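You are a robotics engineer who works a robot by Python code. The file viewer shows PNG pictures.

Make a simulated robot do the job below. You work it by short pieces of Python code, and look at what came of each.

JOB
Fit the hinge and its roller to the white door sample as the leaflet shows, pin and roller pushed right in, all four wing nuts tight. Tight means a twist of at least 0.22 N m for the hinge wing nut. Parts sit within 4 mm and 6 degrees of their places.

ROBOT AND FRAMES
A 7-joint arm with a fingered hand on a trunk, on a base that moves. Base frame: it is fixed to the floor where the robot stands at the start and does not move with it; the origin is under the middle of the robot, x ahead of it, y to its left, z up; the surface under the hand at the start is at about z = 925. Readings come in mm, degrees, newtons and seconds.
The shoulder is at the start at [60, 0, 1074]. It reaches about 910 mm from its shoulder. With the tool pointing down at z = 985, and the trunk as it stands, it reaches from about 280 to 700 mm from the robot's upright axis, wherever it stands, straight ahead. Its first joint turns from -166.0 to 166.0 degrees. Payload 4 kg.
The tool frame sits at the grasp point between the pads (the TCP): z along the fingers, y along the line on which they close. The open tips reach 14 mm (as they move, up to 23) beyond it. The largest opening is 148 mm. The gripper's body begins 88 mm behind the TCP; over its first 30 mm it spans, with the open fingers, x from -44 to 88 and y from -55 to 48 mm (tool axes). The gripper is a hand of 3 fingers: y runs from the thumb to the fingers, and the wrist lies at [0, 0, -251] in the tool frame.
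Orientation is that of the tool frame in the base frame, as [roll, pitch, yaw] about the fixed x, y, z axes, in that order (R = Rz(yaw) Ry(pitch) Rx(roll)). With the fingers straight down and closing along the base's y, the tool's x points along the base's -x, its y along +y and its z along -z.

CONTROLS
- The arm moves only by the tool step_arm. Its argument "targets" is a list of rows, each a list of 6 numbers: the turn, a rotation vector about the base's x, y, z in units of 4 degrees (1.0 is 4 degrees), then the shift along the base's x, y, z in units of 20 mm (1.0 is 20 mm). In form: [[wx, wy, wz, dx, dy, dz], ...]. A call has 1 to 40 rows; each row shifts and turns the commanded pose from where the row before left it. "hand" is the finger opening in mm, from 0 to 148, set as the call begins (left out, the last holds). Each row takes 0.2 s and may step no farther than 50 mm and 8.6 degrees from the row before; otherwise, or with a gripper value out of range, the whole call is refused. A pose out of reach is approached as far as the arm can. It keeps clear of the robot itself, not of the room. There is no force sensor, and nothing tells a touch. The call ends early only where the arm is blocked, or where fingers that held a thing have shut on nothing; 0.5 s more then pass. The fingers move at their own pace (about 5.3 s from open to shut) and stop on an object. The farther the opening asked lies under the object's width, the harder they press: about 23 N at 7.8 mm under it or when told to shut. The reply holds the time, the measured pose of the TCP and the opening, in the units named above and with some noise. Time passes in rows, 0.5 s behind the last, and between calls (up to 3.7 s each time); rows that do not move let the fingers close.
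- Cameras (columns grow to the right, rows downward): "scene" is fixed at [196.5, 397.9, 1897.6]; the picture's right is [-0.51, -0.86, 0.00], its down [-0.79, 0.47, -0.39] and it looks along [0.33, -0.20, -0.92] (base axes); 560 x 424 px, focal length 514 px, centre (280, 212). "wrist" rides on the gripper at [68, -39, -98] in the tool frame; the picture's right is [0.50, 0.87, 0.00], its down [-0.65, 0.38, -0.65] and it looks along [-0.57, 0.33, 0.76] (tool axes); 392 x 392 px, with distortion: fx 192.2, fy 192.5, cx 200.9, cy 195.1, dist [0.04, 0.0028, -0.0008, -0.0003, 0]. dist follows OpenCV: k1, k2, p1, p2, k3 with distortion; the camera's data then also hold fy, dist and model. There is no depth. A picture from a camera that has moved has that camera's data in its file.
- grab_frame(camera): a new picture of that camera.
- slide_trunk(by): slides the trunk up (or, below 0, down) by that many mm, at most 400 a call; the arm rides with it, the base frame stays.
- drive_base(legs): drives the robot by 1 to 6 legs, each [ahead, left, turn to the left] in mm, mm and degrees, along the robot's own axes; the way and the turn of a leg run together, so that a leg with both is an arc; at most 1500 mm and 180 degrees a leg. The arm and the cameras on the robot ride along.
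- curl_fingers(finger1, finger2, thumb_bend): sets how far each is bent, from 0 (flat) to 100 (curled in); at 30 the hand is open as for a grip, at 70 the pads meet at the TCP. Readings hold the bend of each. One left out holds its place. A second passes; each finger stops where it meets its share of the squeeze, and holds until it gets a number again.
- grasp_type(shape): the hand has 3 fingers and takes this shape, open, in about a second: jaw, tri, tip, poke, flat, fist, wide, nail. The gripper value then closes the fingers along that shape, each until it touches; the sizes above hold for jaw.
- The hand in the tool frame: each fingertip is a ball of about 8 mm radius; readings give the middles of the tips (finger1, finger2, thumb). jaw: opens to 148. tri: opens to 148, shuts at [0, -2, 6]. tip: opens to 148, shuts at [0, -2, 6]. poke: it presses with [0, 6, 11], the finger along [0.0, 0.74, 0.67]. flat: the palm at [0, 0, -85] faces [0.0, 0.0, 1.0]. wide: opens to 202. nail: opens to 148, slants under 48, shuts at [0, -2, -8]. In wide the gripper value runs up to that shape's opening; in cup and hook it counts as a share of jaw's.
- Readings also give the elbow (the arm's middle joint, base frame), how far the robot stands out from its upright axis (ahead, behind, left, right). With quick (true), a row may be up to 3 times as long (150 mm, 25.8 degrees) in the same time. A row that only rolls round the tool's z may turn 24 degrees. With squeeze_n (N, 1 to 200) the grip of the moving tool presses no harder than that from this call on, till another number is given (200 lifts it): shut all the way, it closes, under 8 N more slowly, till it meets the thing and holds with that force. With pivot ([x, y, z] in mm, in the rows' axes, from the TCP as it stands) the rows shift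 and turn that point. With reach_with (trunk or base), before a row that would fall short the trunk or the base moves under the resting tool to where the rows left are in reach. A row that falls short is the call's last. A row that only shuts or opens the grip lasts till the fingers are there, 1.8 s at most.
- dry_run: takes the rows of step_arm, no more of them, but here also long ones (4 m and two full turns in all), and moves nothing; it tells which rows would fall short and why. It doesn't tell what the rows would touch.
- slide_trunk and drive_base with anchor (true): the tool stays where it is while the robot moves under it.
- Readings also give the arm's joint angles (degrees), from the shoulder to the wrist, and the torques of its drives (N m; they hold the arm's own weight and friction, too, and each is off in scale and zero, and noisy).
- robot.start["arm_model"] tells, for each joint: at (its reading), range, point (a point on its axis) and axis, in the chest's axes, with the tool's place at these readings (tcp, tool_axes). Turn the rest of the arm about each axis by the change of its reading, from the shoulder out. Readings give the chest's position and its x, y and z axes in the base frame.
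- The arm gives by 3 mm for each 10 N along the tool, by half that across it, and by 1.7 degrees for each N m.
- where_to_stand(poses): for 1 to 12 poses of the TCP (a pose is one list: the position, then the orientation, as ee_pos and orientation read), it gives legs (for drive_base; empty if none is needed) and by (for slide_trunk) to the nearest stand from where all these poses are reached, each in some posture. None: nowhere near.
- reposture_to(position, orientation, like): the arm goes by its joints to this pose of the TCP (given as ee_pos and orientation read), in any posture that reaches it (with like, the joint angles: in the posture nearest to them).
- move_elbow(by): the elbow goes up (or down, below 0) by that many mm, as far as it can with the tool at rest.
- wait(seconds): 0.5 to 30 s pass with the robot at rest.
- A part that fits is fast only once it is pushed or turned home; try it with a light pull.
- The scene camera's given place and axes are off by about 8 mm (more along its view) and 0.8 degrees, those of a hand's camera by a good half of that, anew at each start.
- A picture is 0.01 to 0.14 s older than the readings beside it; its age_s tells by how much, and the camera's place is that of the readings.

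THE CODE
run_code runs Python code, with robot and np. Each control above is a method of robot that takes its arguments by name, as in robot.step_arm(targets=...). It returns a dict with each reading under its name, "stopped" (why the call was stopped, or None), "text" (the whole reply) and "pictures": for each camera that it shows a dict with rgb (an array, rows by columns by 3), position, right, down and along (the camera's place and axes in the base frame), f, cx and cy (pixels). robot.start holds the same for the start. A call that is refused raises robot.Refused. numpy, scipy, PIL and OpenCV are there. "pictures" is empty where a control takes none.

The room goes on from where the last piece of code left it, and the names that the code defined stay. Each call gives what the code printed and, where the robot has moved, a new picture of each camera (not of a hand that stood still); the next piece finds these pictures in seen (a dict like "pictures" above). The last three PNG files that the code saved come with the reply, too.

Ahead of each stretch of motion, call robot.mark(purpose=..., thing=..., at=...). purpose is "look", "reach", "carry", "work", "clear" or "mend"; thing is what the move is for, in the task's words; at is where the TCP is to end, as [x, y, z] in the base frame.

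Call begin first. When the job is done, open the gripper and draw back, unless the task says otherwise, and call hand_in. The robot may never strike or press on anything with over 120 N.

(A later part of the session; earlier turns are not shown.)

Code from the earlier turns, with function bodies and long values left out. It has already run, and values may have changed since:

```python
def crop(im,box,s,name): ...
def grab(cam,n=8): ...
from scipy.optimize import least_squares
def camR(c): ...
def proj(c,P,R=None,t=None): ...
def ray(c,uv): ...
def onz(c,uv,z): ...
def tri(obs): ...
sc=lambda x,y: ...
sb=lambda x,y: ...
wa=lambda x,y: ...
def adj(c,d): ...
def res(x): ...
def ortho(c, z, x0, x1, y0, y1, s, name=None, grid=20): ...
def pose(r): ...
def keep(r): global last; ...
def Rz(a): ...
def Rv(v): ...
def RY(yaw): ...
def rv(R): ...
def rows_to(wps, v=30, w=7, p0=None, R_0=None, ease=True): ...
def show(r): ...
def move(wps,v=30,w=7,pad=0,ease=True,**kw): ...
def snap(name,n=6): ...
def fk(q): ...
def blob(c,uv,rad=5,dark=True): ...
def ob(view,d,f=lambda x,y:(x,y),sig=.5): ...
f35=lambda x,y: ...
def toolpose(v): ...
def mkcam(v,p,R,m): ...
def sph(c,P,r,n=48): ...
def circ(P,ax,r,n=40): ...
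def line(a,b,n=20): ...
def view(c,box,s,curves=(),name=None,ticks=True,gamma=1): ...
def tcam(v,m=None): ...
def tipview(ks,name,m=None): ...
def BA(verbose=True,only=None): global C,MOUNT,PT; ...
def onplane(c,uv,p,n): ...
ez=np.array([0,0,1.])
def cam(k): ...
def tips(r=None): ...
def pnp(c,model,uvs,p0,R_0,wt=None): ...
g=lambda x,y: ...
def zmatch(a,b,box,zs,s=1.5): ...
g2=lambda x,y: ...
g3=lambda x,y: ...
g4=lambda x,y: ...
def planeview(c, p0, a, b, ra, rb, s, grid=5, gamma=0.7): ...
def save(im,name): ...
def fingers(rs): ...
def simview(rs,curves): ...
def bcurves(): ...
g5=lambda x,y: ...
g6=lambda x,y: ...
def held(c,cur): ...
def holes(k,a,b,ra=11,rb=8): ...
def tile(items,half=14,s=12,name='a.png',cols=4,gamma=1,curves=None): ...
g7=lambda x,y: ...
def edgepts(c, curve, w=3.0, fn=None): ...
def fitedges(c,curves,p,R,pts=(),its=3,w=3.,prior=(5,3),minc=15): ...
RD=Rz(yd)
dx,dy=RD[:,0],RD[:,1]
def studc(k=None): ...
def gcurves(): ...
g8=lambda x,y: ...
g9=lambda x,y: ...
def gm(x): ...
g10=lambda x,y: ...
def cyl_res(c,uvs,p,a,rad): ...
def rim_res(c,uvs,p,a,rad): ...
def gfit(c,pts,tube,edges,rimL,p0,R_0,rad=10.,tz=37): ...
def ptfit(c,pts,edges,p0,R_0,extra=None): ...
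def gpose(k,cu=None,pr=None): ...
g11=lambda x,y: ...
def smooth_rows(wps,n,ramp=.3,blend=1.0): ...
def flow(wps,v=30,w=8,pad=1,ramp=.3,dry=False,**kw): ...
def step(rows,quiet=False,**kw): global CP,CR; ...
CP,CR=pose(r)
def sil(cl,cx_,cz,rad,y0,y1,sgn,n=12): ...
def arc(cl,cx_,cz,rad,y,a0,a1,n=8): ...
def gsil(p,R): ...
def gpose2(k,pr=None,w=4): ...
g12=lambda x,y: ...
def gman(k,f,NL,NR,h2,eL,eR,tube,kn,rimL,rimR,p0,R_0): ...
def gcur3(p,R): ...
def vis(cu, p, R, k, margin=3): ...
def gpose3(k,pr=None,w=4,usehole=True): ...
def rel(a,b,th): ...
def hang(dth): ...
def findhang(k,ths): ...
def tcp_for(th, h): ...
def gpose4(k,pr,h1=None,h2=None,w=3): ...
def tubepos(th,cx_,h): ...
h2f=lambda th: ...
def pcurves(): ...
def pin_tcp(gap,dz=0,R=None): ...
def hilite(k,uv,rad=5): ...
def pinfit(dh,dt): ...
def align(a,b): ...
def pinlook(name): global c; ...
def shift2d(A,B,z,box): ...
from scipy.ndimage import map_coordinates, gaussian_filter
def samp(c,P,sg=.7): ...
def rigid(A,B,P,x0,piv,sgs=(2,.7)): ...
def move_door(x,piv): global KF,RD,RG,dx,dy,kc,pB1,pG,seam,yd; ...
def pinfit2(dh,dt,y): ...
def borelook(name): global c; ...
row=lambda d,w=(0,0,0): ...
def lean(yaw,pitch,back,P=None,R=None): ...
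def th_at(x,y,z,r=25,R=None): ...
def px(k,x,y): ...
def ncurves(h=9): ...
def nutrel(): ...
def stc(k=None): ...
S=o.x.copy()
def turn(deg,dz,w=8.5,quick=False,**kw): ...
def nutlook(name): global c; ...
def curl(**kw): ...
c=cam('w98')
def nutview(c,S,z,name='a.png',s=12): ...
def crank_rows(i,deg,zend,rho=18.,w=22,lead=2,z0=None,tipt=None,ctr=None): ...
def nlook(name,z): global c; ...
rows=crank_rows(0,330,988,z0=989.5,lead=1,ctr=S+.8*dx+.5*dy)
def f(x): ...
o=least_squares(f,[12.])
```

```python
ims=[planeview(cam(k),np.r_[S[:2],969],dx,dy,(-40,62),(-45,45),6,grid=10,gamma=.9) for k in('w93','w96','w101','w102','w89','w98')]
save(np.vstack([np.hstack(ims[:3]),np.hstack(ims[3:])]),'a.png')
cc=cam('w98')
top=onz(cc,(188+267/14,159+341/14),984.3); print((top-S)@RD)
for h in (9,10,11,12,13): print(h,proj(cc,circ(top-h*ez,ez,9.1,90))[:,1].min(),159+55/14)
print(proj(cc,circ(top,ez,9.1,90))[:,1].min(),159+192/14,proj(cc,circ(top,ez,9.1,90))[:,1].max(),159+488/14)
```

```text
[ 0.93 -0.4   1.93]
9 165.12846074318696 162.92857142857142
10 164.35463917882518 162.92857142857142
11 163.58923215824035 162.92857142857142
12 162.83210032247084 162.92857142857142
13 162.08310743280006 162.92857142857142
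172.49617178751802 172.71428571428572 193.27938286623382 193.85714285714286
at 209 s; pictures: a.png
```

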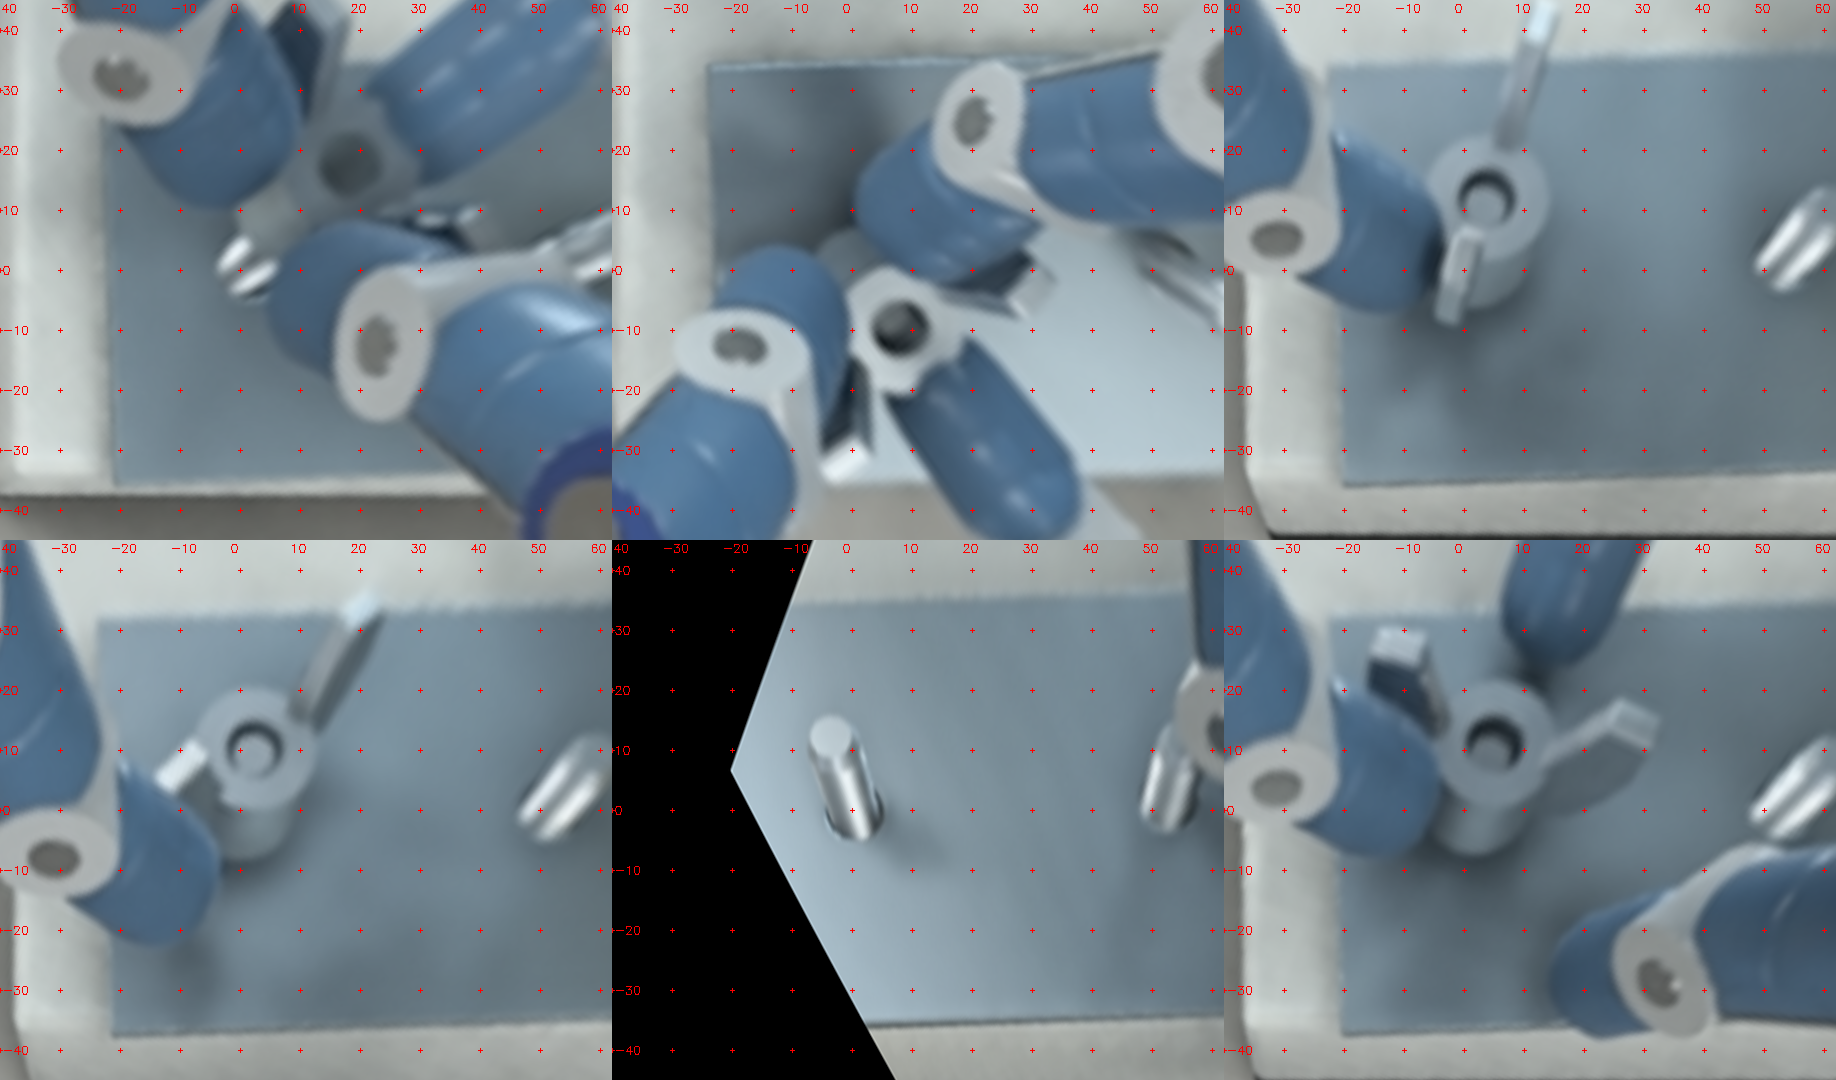

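```python
def crank(t,a0,deg,z0,z1,rho=14.5,w=24,lead=(),off=np.array([1.2,-2.8,1.0]),ctr=None,**kw):
    # a0: start azimuth in the door frame
    ctr=S if ctr is None else ctr
    p=CP+off+CR@t
    at=lambda a,z,rr=rho:np.r_[ctr[:2],z]+rr*(np.cos(np.radians(a))*dx+np.sin(np.radians(a))*dy)
    n=int(np.ceil(abs(deg)/w))+1; ww=np.ones(n); ww[[0,-1]]=.5; f=np.cumsum(ww)/ww.sum()
    P=[p]+[at(*l) for l in lead]+[at(a0-deg*g,z0+(z1-z0)*g) for g in f]
    return step([row(d) for d in np.diff(P,axis=0)],**kw)
tF=np.array([19,10.8,5.8]); Sc=S+.7*dx-.3*dy
r=crank(tF,-90,300,988.8,986.5,lead=[(-100,988.5,20),(-85,988.8,17),(-90,988.8,14.5)],ctr=Sc)
nlook('w103',981)
```

```text
t 212.7 stop None | pos [477.6 -55.3 992. ] err [-1.37  1.84  0.7 ] rerr [ 0.08  0.06 -0.1 ] | gap 69.8 bend [65.0, 36.0, 38.0] 
   tips [[14.9, 9.9, 5.6], [-60.7, 34.8, 5.7], [0.3, -74.1, 6.2]] 
   q [-14.3, 70.4, -98.3, 93.2, 69.8, 96.9, 148.7] tq [1.08, -19.56, -6.57, -3.02, 0.44, -1.53, -0.18]
[[ 15.44  -1.2    4.05]
 [ 67.72  58.82   3.99]
 [ 70.89 -65.96   3.3 ]] [ -4.43  40.98 -42.94] [15.48 89.7  96.83]
at 213 s; pictures: scene, wrist, a.png
```

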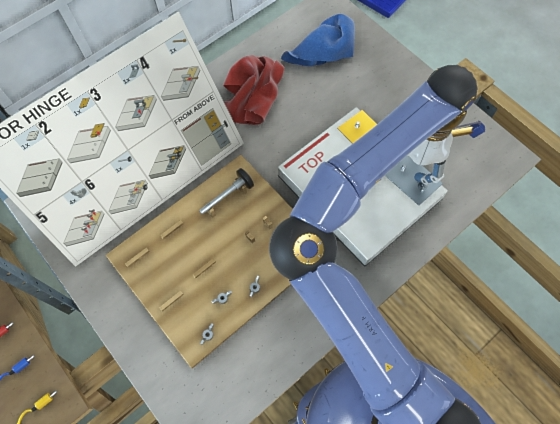

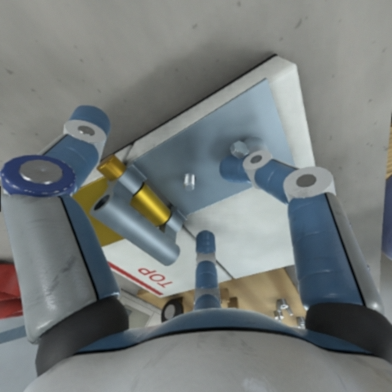

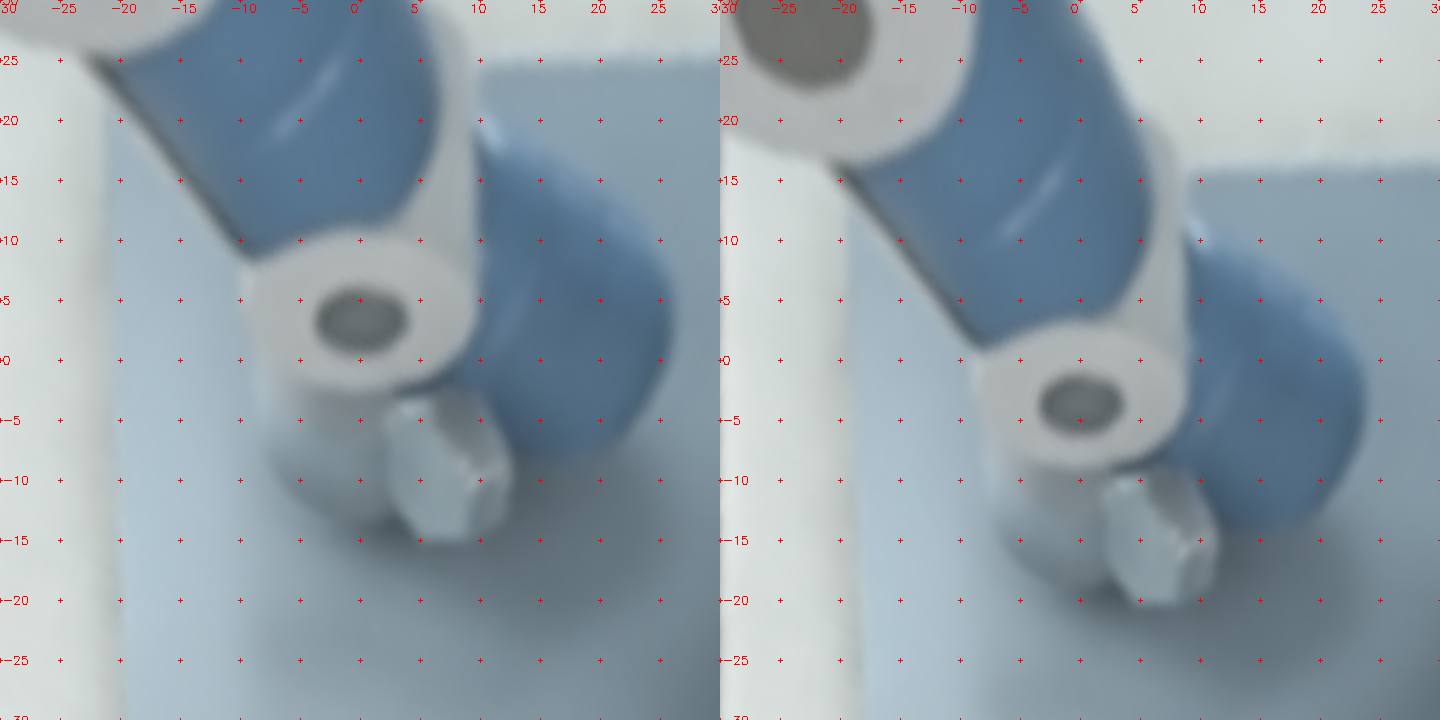

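```python
def smooth_path(fn,n,ramp=.3):
    # fn(t)->(pos,R), t in 0..1 ; trapezoid timing
    k=np.arange(n)+.5; ww=np.minimum(1,np.minimum(k,n-k)/(ramp*n)); ts=np.cumsum(ww)/ww.sum()
    rows=[];p,R=CP.copy(),CR.copy()
    for t in ts:
        q,Q=fn(t); rows.append(row(q-p,rv(Q@R.T))); p,R=q,Q
    return rows
from scipy.interpolate import PchipInterpolator
Rq=RY(5); rr=18; Hc=np.array([0,rr/2,6.])
Tq=np.r_[Sc[:2],1003]-Rq@Hc-np.array([1.2,-2,.5])
P0=CP.copy();R0_=CR.copy()
pp=PchipInterpolator([0,.03,.1,.22,.55,.8,1],np.array([P0,P0+7*dy+3*ez,P0+8*dy+25*ez-5*dx,P0+8*dy+46*ez-20*dx,Tq+26*ez,Tq+16*ez,Tq]))
yy=PchipInterpolator([0,.1,.25,1],[0,0,30,325])
rows=smooth_path(lambda t:(pp(t),Rz(float(yy(t)))@R0_),28,.12)
a=np.array(rows); print(np.linalg.norm(a[:,:3],axis=1).max()*4,np.linalg.norm(a[:,3:],axis=1).max()*20, rv(Rz(325)@R0_@Rq.T))
robot.mark(purpose='reach',thing='wing nut',at=[float(x) for x in Tq-17*ez])
r=step(rows,hand=20,quick=True)
nlook('w104',981)
```

```text
21.066508938302675 14.728943630920973 [-0.  0.  0.]
t 218.6 stop None | pos [ 446.3  -66.8 1008.5] err [ 1.59 -1.11 -0.  ] rerr [0.1  0.01 0.2 ] | gap 19.7 bend [65.0, 64.0, 65.0] 
   tips [[15.6, 8.0, 6.0], [-16.2, 9.0, 4.7], [-0.4, -17.8, 6.1]] 
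   q [8.9, 24.3, -37.0, 96.9, 15.9, 64.2, -145.5] tq [-0.4, -17.33, -1.64, -6.47, 0.05, -0.12, -0.04]
[[-14.43   0.62  20.15]
 [ 17.36  -0.6   21.45]
 [ -0.27 -26.23  20.  ]] [177.55  -1.98 -90.58] [14.44 17.37 26.24]
at 219 s; pictures: scene, wrist, a.png
```

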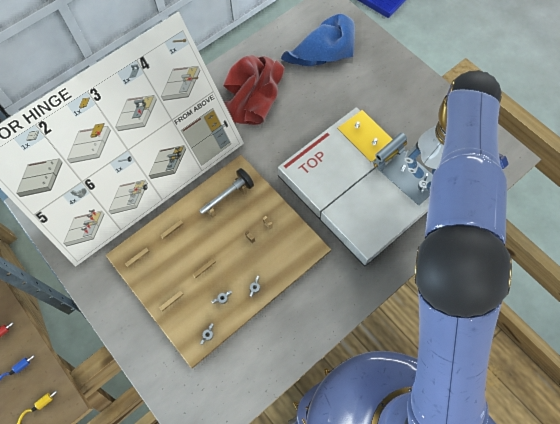

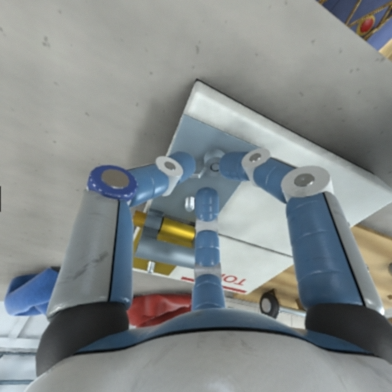

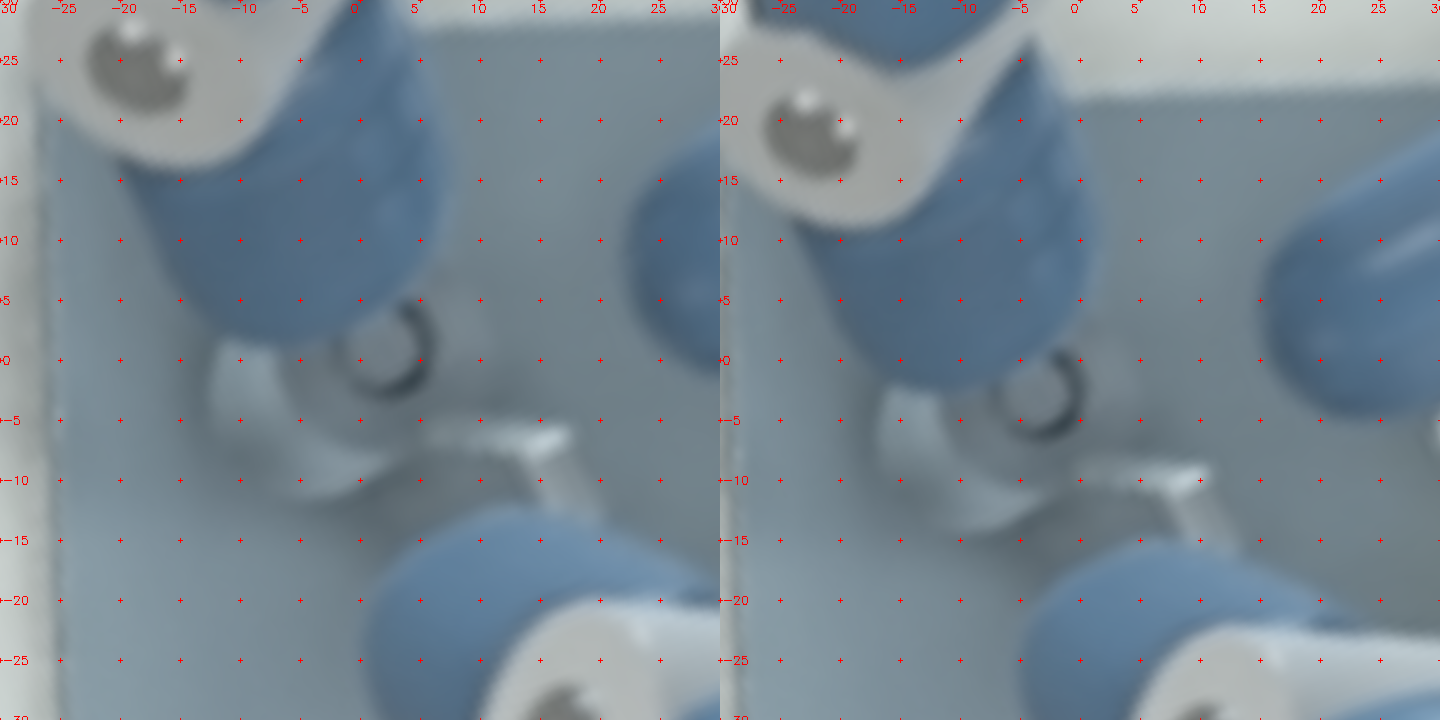

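```python
Hp=Hc.copy()
robot.mark(purpose='work',thing='wing nut',at=[float(x) for x in CP-16*ez])
def turn2(deg,dz,w=20,pre=(),**kw):
    n=int(np.ceil(abs(deg)/w))+1; ww=np.ones(n); ww[[0,-1]]=.5; ww/=ww.sum()
    rows=list(pre)+[row([0,0,dz*f],[0,0,-deg*f]) for f in ww]
    if w>8.5: kw['quick']=True
    return step(rows,pivot=[float(x) for x in CR@Hp],**kw)
r=turn2(140,-.6,pre=[row([0,.3,-4]),row([0,.2,-7]),row([0,0,-4.3])])
nlook('w105',982.3)
```

```text
t 221.3 stop None | pos [437.8 -50.5 993.6] err [ 0.24 -0.64  1.  ] rerr [-0.28  0.   -0.3 ] | gap 19.8 bend [64.0, 64.0, 65.0] 
   tips [[15.9, 9.5, 5.9], [-16.2, 9.0, 4.7], [-0.4, -17.8, 6.1]] 
   q [-13.8, 36.3, -69.4, 102.4, 36.7, 67.6, -21.6] tq [-0.46, -15.69, -3.56, -4.84, 0.01, 0.14, -0.06]
[[ 13.24  10.46   5.31]
 [-13.18  -7.77   6.62]
 [-15.88  23.22   5.07]] [  38.31 -149.48  124.38] [16.88 15.3  28.13]
at 221 s; pictures: scene, wrist, a.png
```

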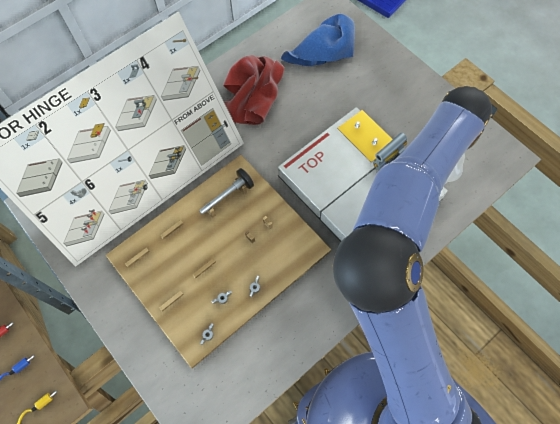

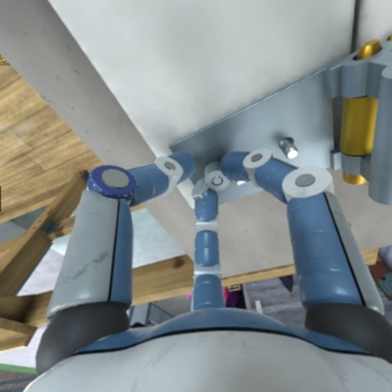

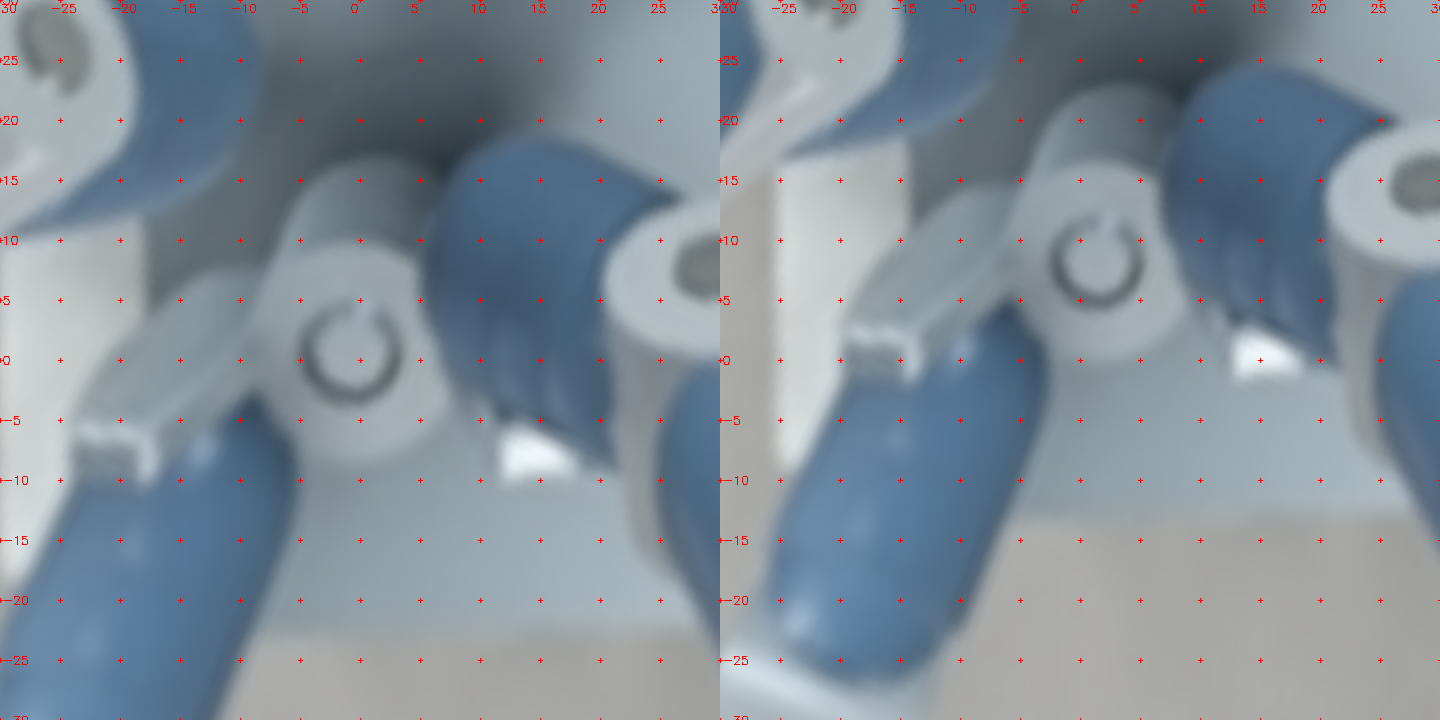

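```python
r=turn2(205,-1.2)
nlook('w106',981.5); print([l for l in last['text'].split('\n') if 'allow' in l])
```

```text
t 224.2 stop None | pos [447.1 -65.4 990.8] err [ 0.1  -0.72 -0.6 ] rerr [0.06 0.13 0.1 ] | gap 18.8 bend [65.0, 65.0, 65.0] 
   tips [[15.0, 8.4, 6.5], [-14.9, 7.0, 6.6], [-0.4, -17.8, 6.1]] 
   q [-14.5, 67.9, -97.7, 98.3, 66.8, 94.0, 163.8] tq [-0.35, -19.49, -5.63, -2.57, 0.08, 0.07, -0.05]
[[-14.75  -1.79   1.97]
 [ 14.88   2.5    1.82]
 [  5.34 -24.6    2.3 ]] [-173.09    9.53  -77.76] [14.85 15.09 25.17]
["joints allow a turn about the tool's z of: [10.0, -360.0]"]
at 224 s; pictures: scene, wrist, a.png
```

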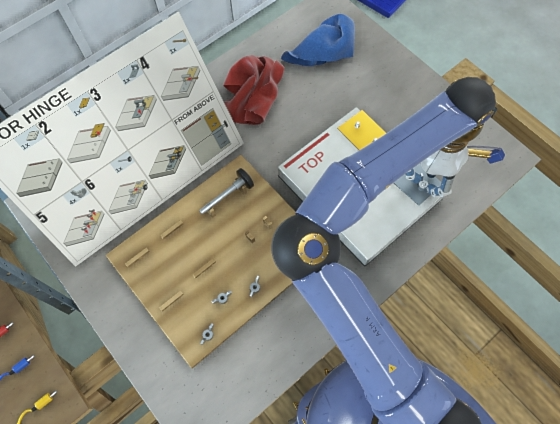

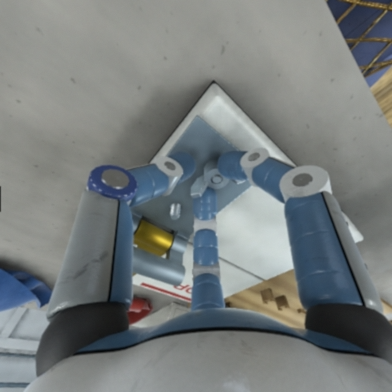

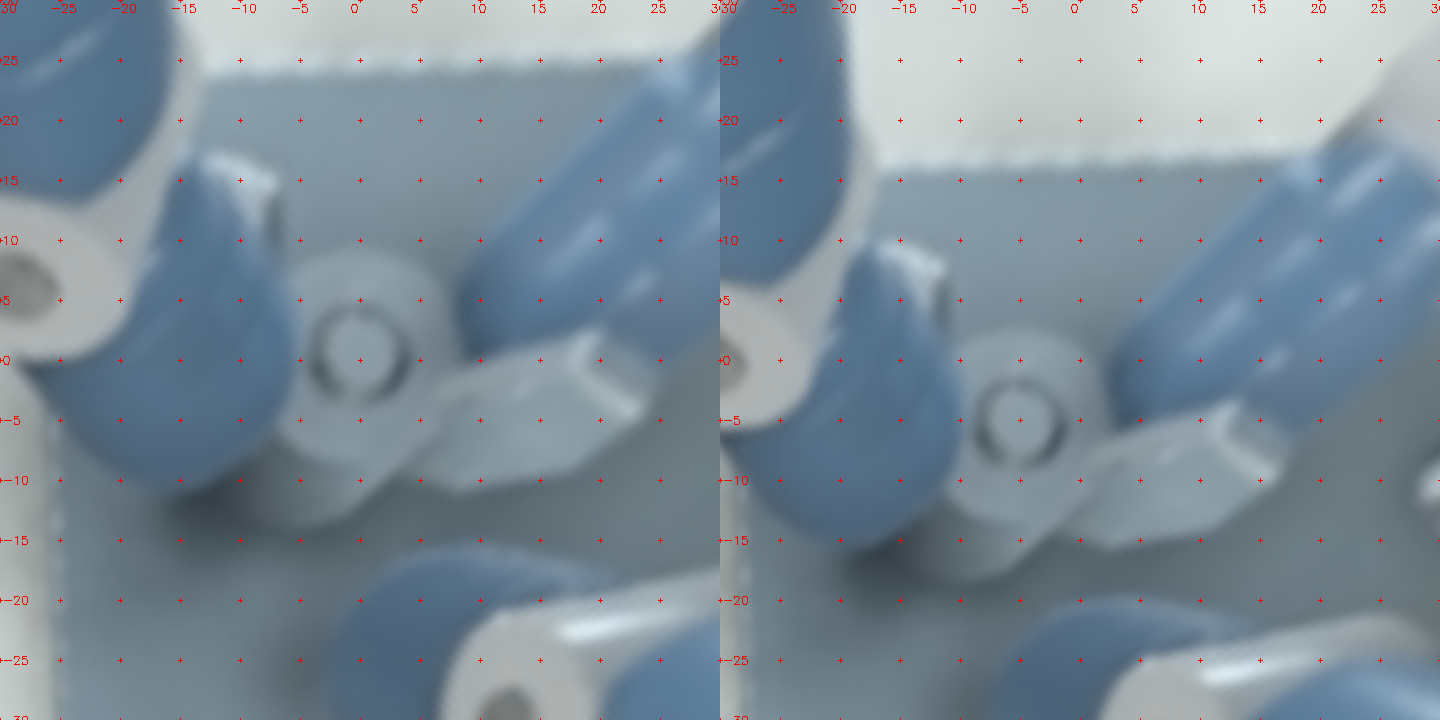

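```python
def edge_y(cc,z,y0,xs,w=5):
    ys=np.arange(y0-w,y0+w,.1); out=[]
    for x in xs:
        P=np.r_[S[:2],z]+x*dx+np.outer(ys,dy); v=samp(cc,P,.3); g=np.linalg.norm(np.gradient(v,axis=0),axis=1); g=gaussian_filter(g,4)
        out.append(ys[g.argmax()]-.029*x)
    return np.median(out),np.std(out)
tops={'w105':(982.3,(-.8,.5)),'w106':(981.5,(0,.9)),'w102':(981.3,(-.2,-.1)),'w101':(983.3,(1.0,.8)),'w89':(969,(-3.5,12.3)),'w104':(981,(1.6,1.4))}
for k,(z,(a,b)) in tops.items():
    cc=cam(k); P=onz(cc,proj(cc,np.r_[S[:2],z]+a*dx+b*dy)[0],982.3); ys=(P-S)@dy
    for zz in (967.5,969.5):
        L=edge_y(cc,zz,34,np.arange(20,50,3));R_=edge_y(cc,zz,-36,np.arange(-15,15,3),3.5)
        print(k,zz,'L',round(L[0]-ys,2),round(L[1],2),'R',round(R_[0]-ys,2),round(R_[1],2),'cam y',round((cc['position']-S)@dy))
ims=[planeview(cam(k),np.r_[S[:2],968.5],dx,dy,(-30,70),(-45,45),8,grid=10,gamma=.9) for k in('w105','w106')]
save(np.hstack(ims),'a.png')
```

```text
w105 967.5 L 34.13 0.54 R -37.41 0.54 cam y 84
w105 969.5 L 34.79 0.58 R -35.41 1.25 cam y 84
w106 967.5 L 34.56 1.15 R -35.96 0.12 cam y -63
w106 969.5 L 33.02 1.22 R -36.45 0.14 cam y -63
w102 967.5 L 34.52 0.73 R -36.03 0.08 cam y -87
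w102 969.5 L 32.81 0.72 R -36.79 0.09 cam y -87
w101 967.5 L 34.6 0.08 R -36.81 0.09 cam y -78
w101 969.5 L 32.57 0.1 R -37.48 0.08 cam y -78
w89 967.5 L 35.64 0.16 R -39.76 1.55 cam y -86
w89 969.5 L 33.47 0.16 R -39.76 1.18 cam y -86
w104 967.5 L 34.48 0.13 R -37.91 0.23 cam y -47
w104 969.5 L 33.4 0.11 R -38.02 0.24 cam y -47
at 224 s; pictures: a.png
```

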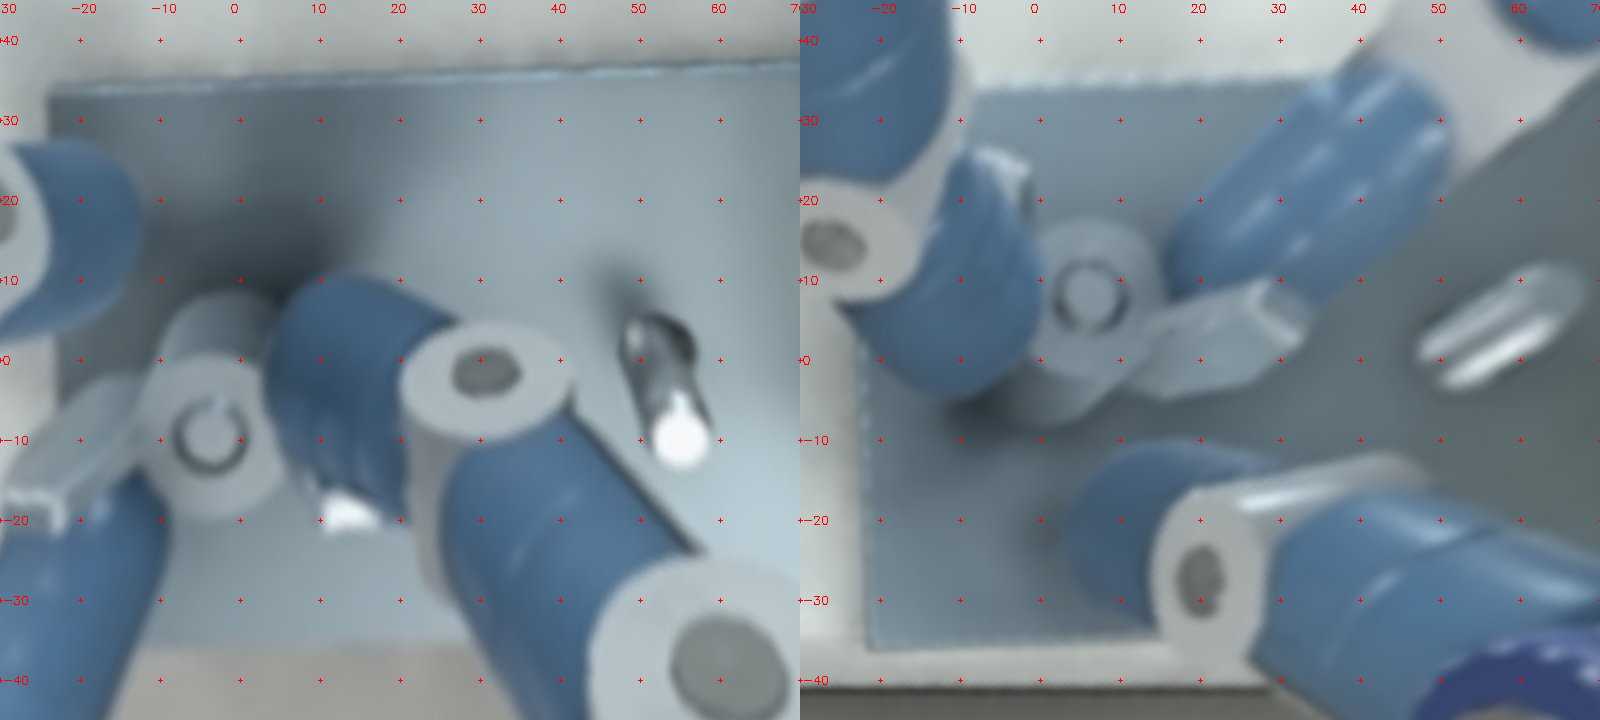

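```python
tT=np.array([0,-48.,6]); off=np.array([1.0,-2.0,.5]); Sc=S+.3*dx+.3*dy
at=lambda a,z,rr=14.5:np.r_[Sc[:2],z]+rr*(np.cos(np.radians(a))*dx+np.sin(np.radians(a))*dy)
Pend=at(-115,987,16)-CR@tT-off
fr=np.array([0,0,.02,.06,.12,.2,.3,.42,.55,.69,.84,1.])
P=[CP]+[CP+(Pend-CP)*np.array([f,f,min(1,f*4)]) for f in fr]
n=14; ww=np.ones(n); ww[-1]=.5; g=np.cumsum(ww)/ww.sum()
P+=[at(-115-300*x,987-.7*x,15)-CR@tT-off for x in g]
r=step([row(d) for d in np.diff(P,axis=0)],hand=80)
nlook('w107',981)
```

```text
t 230.7 stop None | pos [437.9 -16.3 993.2] err [0.23 5.55 1.4 ] rerr [ 0.34  0.23 -0.1 ] | gap 75.4 bend [48.0, 49.0, 51.0] 
   tips [[41.3, 23.8, 5.9], [-41.1, 23.8, 5.6], [-0.5, -41.1, 4.1]] 
   q [-23.0, 68.3, -101.1, 106.0, 65.8, 94.4, 164.2] tq [2.58, -17.45, -7.5, -5.2, 1.55, -3.68, -0.1]
[[-44.67  58.48   5.17]
 [ 36.29  73.79   5.33]
 [  8.46   2.47   6.45]] [127.37  63.81  16.27] [73.59 82.23  8.82]
at 231 s; pictures: scene, wrist, a.png
```

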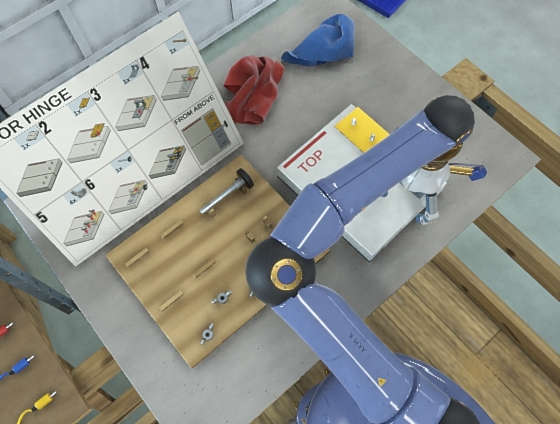

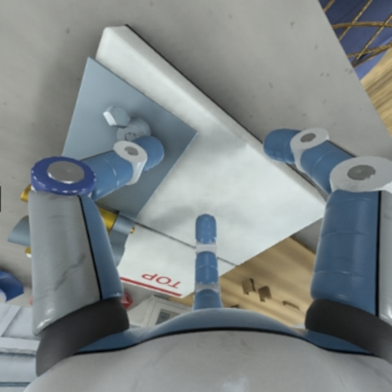

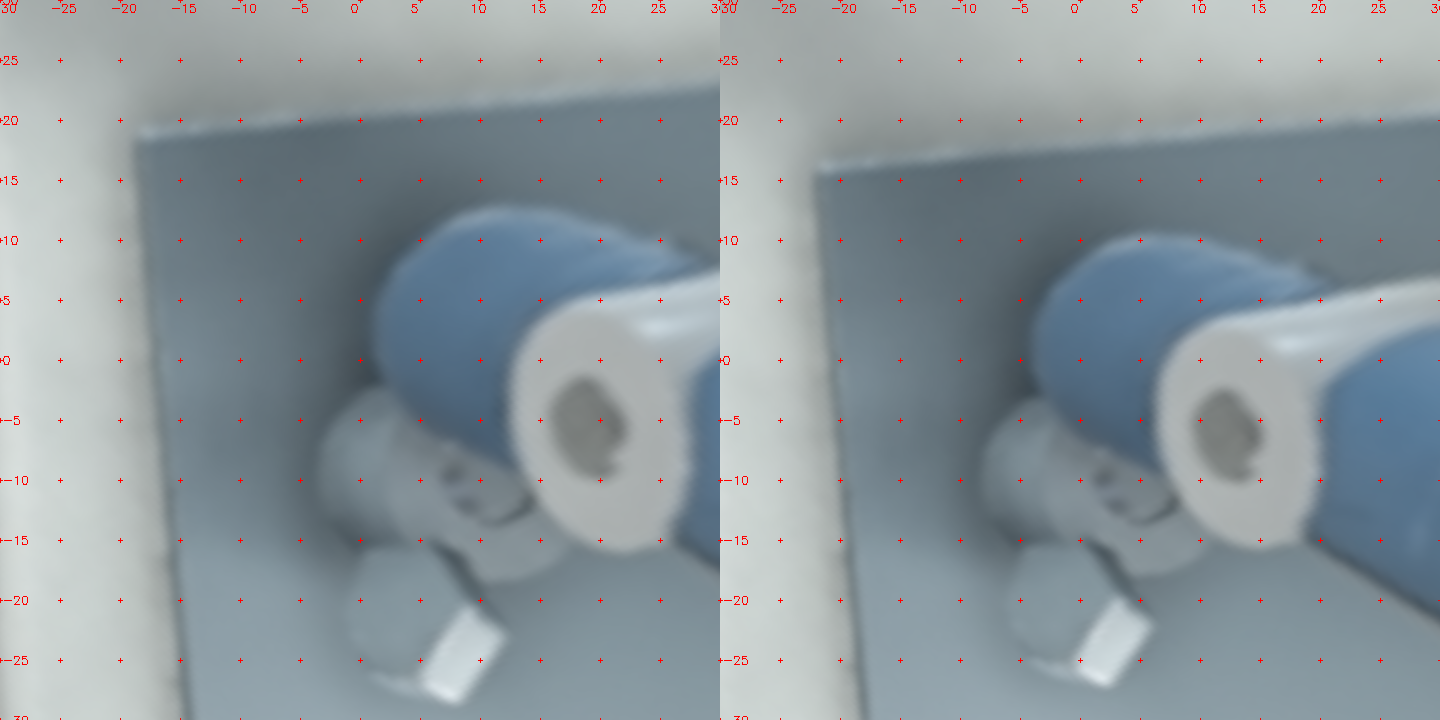

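```python
S=S+10.5*dx-9.5*dy
def go_couple(Rq_deg,dyaw,back,n=16,hand=20,zt=1003,off=np.array([1.2,-2,.5])):
    Rq=Rz(dyaw)@CR; Tq=np.r_[S[:2],zt]-Rq@Hc-off; P0=CP.copy();R0_=CR.copy()
    pp=PchipInterpolator([0,.08,.22,.6,1],np.array([P0,P0+back+2*ez,P0+back+20*ez,(P0+back+20*ez)*.35+(Tq+5*ez)*.65,Tq]))
    yy=PchipInterpolator([0,.2,.35,1],[0,0,.12*dyaw,dyaw])
    rows=smooth_path(lambda t:(pp(t),Rz(float(yy(t)))@R0_),n,.15)
    a=np.array(rows); print(np.linalg.norm(a[:,:3],axis=1).max()*4,np.linalg.norm(a[:,3:],axis=1).max()*20)
    return step(rows,hand=hand,quick=True)
robot.mark(purpose='reach',thing='wing nut',at=[float(x) for x in S+10*ez])
r=go_couple(None,167,15*dy-3*dx,n=18)
nlook('w108',981.5)
s=grab('scene',10); cs2=dict(C['s']); cs2['rgb']=s['rgb']
```

```text
17.354829975929032 11.052660892328618
t 234.6 stop None | pos [ 454.3  -57.4 1007.6] err [ 0.33 -2.09 -0.9 ] rerr [-0.14  0.29 -0.1 ] | gap 20.2 bend [65.0, 65.0, 65.0] 
   tips [[15.2, 8.7, 5.1], [-14.6, 8.5, 5.6], [-0.3, -17.9, 6.1]] 
   q [-14.1, 41.7, -74.2, 96.8, 41.4, 74.4, 14.8] tq [-0.16, -17.15, -4.12, -4.95, -0.01, -0.11, -0.05]
[[ 14.29  -0.27  20.07]
 [-15.49   1.12  19.73]
 [ -0.14  26.93  19.1 ]] [ -1.07 175.85  90.31] [14.29 15.53 26.93]
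at 235 s; pictures: scene, wrist, a.png
```

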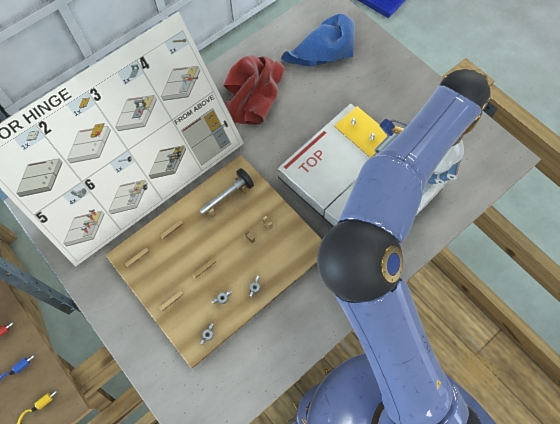

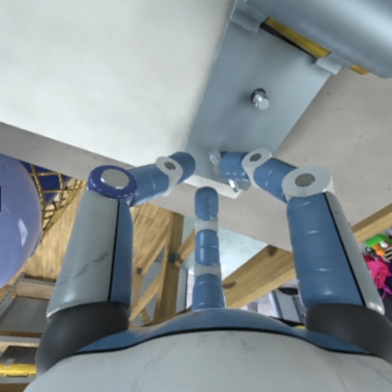

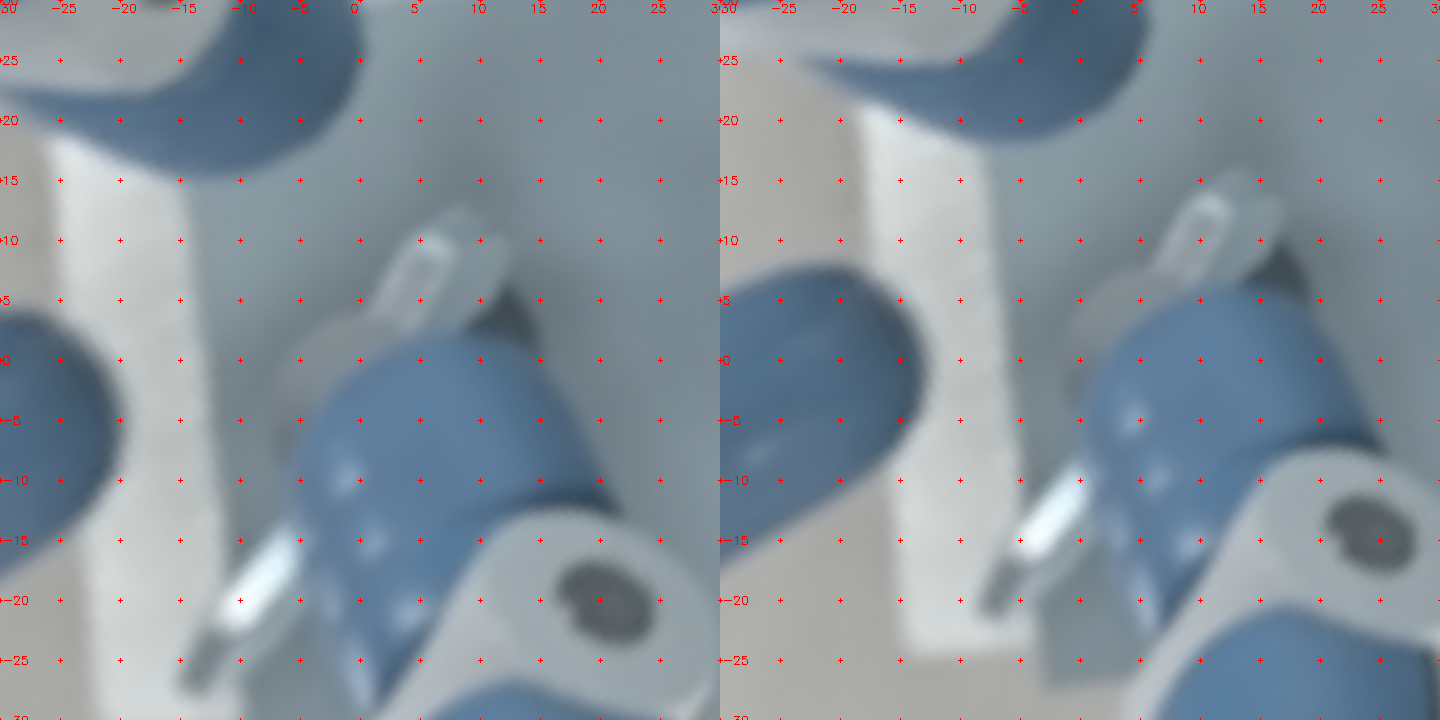

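```python
S=S+1.75*dx-3.9*dy
HcP={'12':np.array([0,9,6.]),'t1':np.array([7.8,-4.5,6.]),'2t':np.array([-7.8,-4.5,6.])}
Hp=HcP['t1'].copy(); offp=c['tp']-CP; print(offp)
T1=np.r_[S[:2],1002]-CR@Hp-offp; T2=np.r_[S[:2],986]-CR@Hp-offp
robot.mark(purpose='work',thing='wing nut',at=[float(x) for x in T2])
pre=smooth_rows([(T1,None),(T2,None)],6,.25)
r=turn2(30,0,w=8,pre=pre)
nlook('w109',981.5)
```

```text
[ 0.7  -0.45 -0.92]
t 237.3 stop None | pos [448.2 -70.5 993.7] err [-0.77 -0.04  0.78] rerr [-0.01  0.22  0.1 ] | gap 20.1 bend [63.0, 65.0, 65.0] 
   tips [[18.3, 9.0, 5.6], [-14.6, 8.5, 5.6], [-0.3, -17.9, 6.1]] 
   q [-12.5, 47.9, -78.2, 96.9, 48.0, 76.7, 38.3] tq [-0.25, -17.43, -4.76, -6.2, 0.68, -0.53, 0.02]
[[  0.31 -16.36   5.69]
 [-27.3    1.54   5.8 ]
 [ -1.16  16.31   5.2 ]] [-88.92 176.77  94.07] [16.36 27.34 16.35]
at 237 s; pictures: scene, wrist, a.png
```

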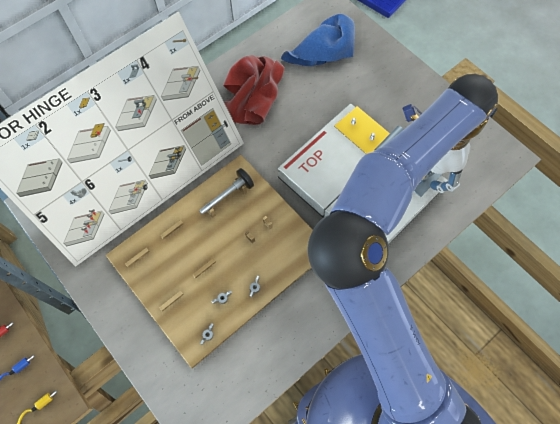

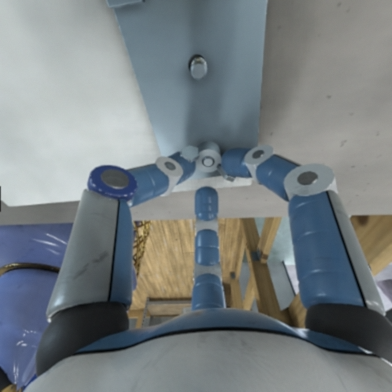

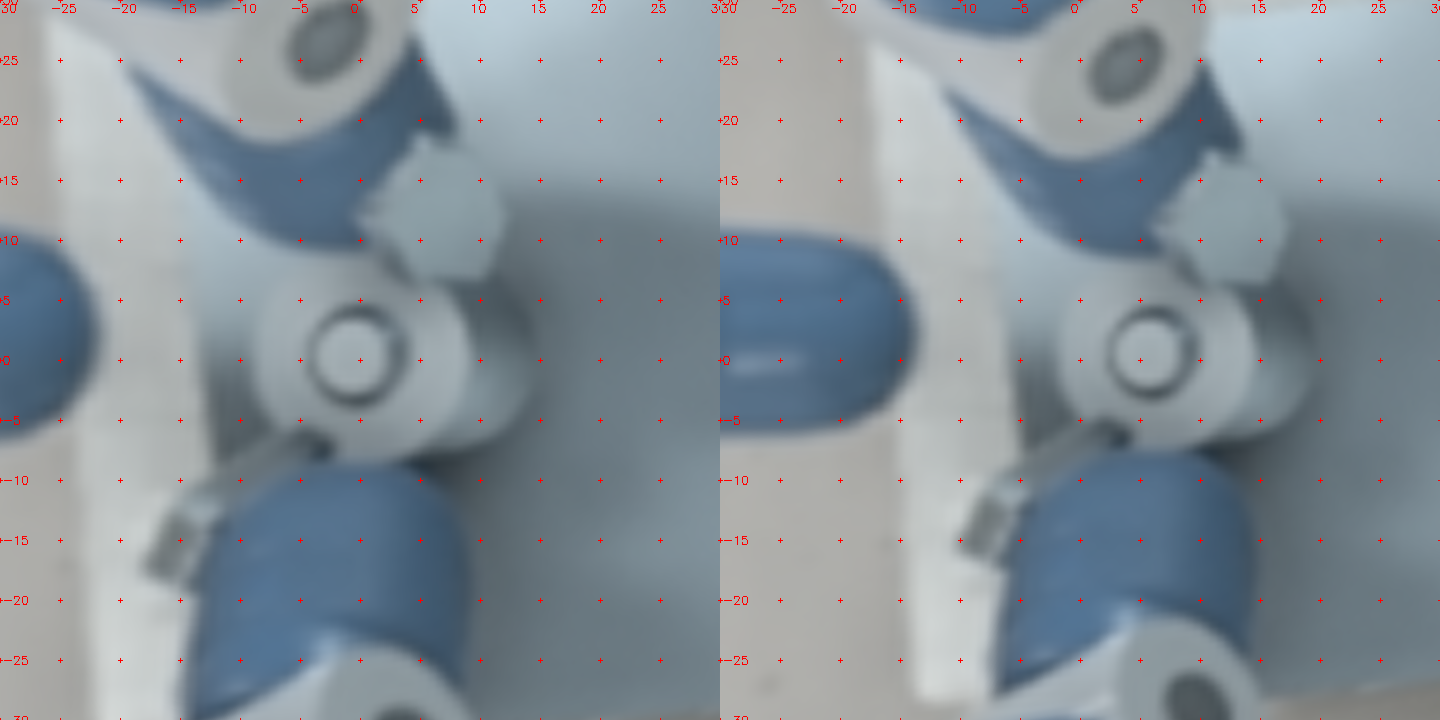

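```python
def twist(steps,lim=.30,dz0=0):
    for i,d in enumerate(steps):
        r=step([row([0,0,dz0/2 if i==0 else 0],[0,0,-d/2])]*2,quiet=True,pivot=[float(x) for x in CR@Hp])
        t=(tips()-S)@RD; tq=r['joint torques']
        print(d,'tq',tq[4:],'err',(pose(r)[0]-CP).round(1),rv(pose(r)[1]@CR.T)[2].round(2),'tips',r['fingertips'],'az',np.degrees(np.arctan2(t[:,1],t[:,0])).round(),np.hypot(t[:,0],t[:,1]).round(1),t[:,2].round(1))
        if tq[6]>=lim or np.hypot(tq[4],tq[5])>2.2: break
twist([12,8],dz0=-1.5)
nlook('w110',981.5)
```

```text
12 tq [1.44, -1.31, 0.22] err [-0.9  0.1 -0. ] 0.4 tips [[19.5, 8.6, 7.2], [-14.6, 8.5, 5.6], [-0.2, -15.5, 4.1]] az [-97. 165.  89.] [16.9 27.6 14.3] [1.8 3.5 4.9]
8 tq [1.39, -1.18, 0.29] err [-0.9  0.4  1.2] 0.9 tips [[19.5, 8.6, 7.2], [-14.6, 8.5, 5.6], [0.3, -15.8, 5.7]] az [-105.  157.   79.] [16.6 27.7 14.4] [3.1 4.6 4.5]
[[ -4.34 -16.07   3.08]
 [-25.58  10.6    4.62]
 [  2.7   14.17   4.51]] [-105.09  157.49   79.22] [16.65 27.69 14.43]
at 239 s; pictures: scene, wrist, a.png
```

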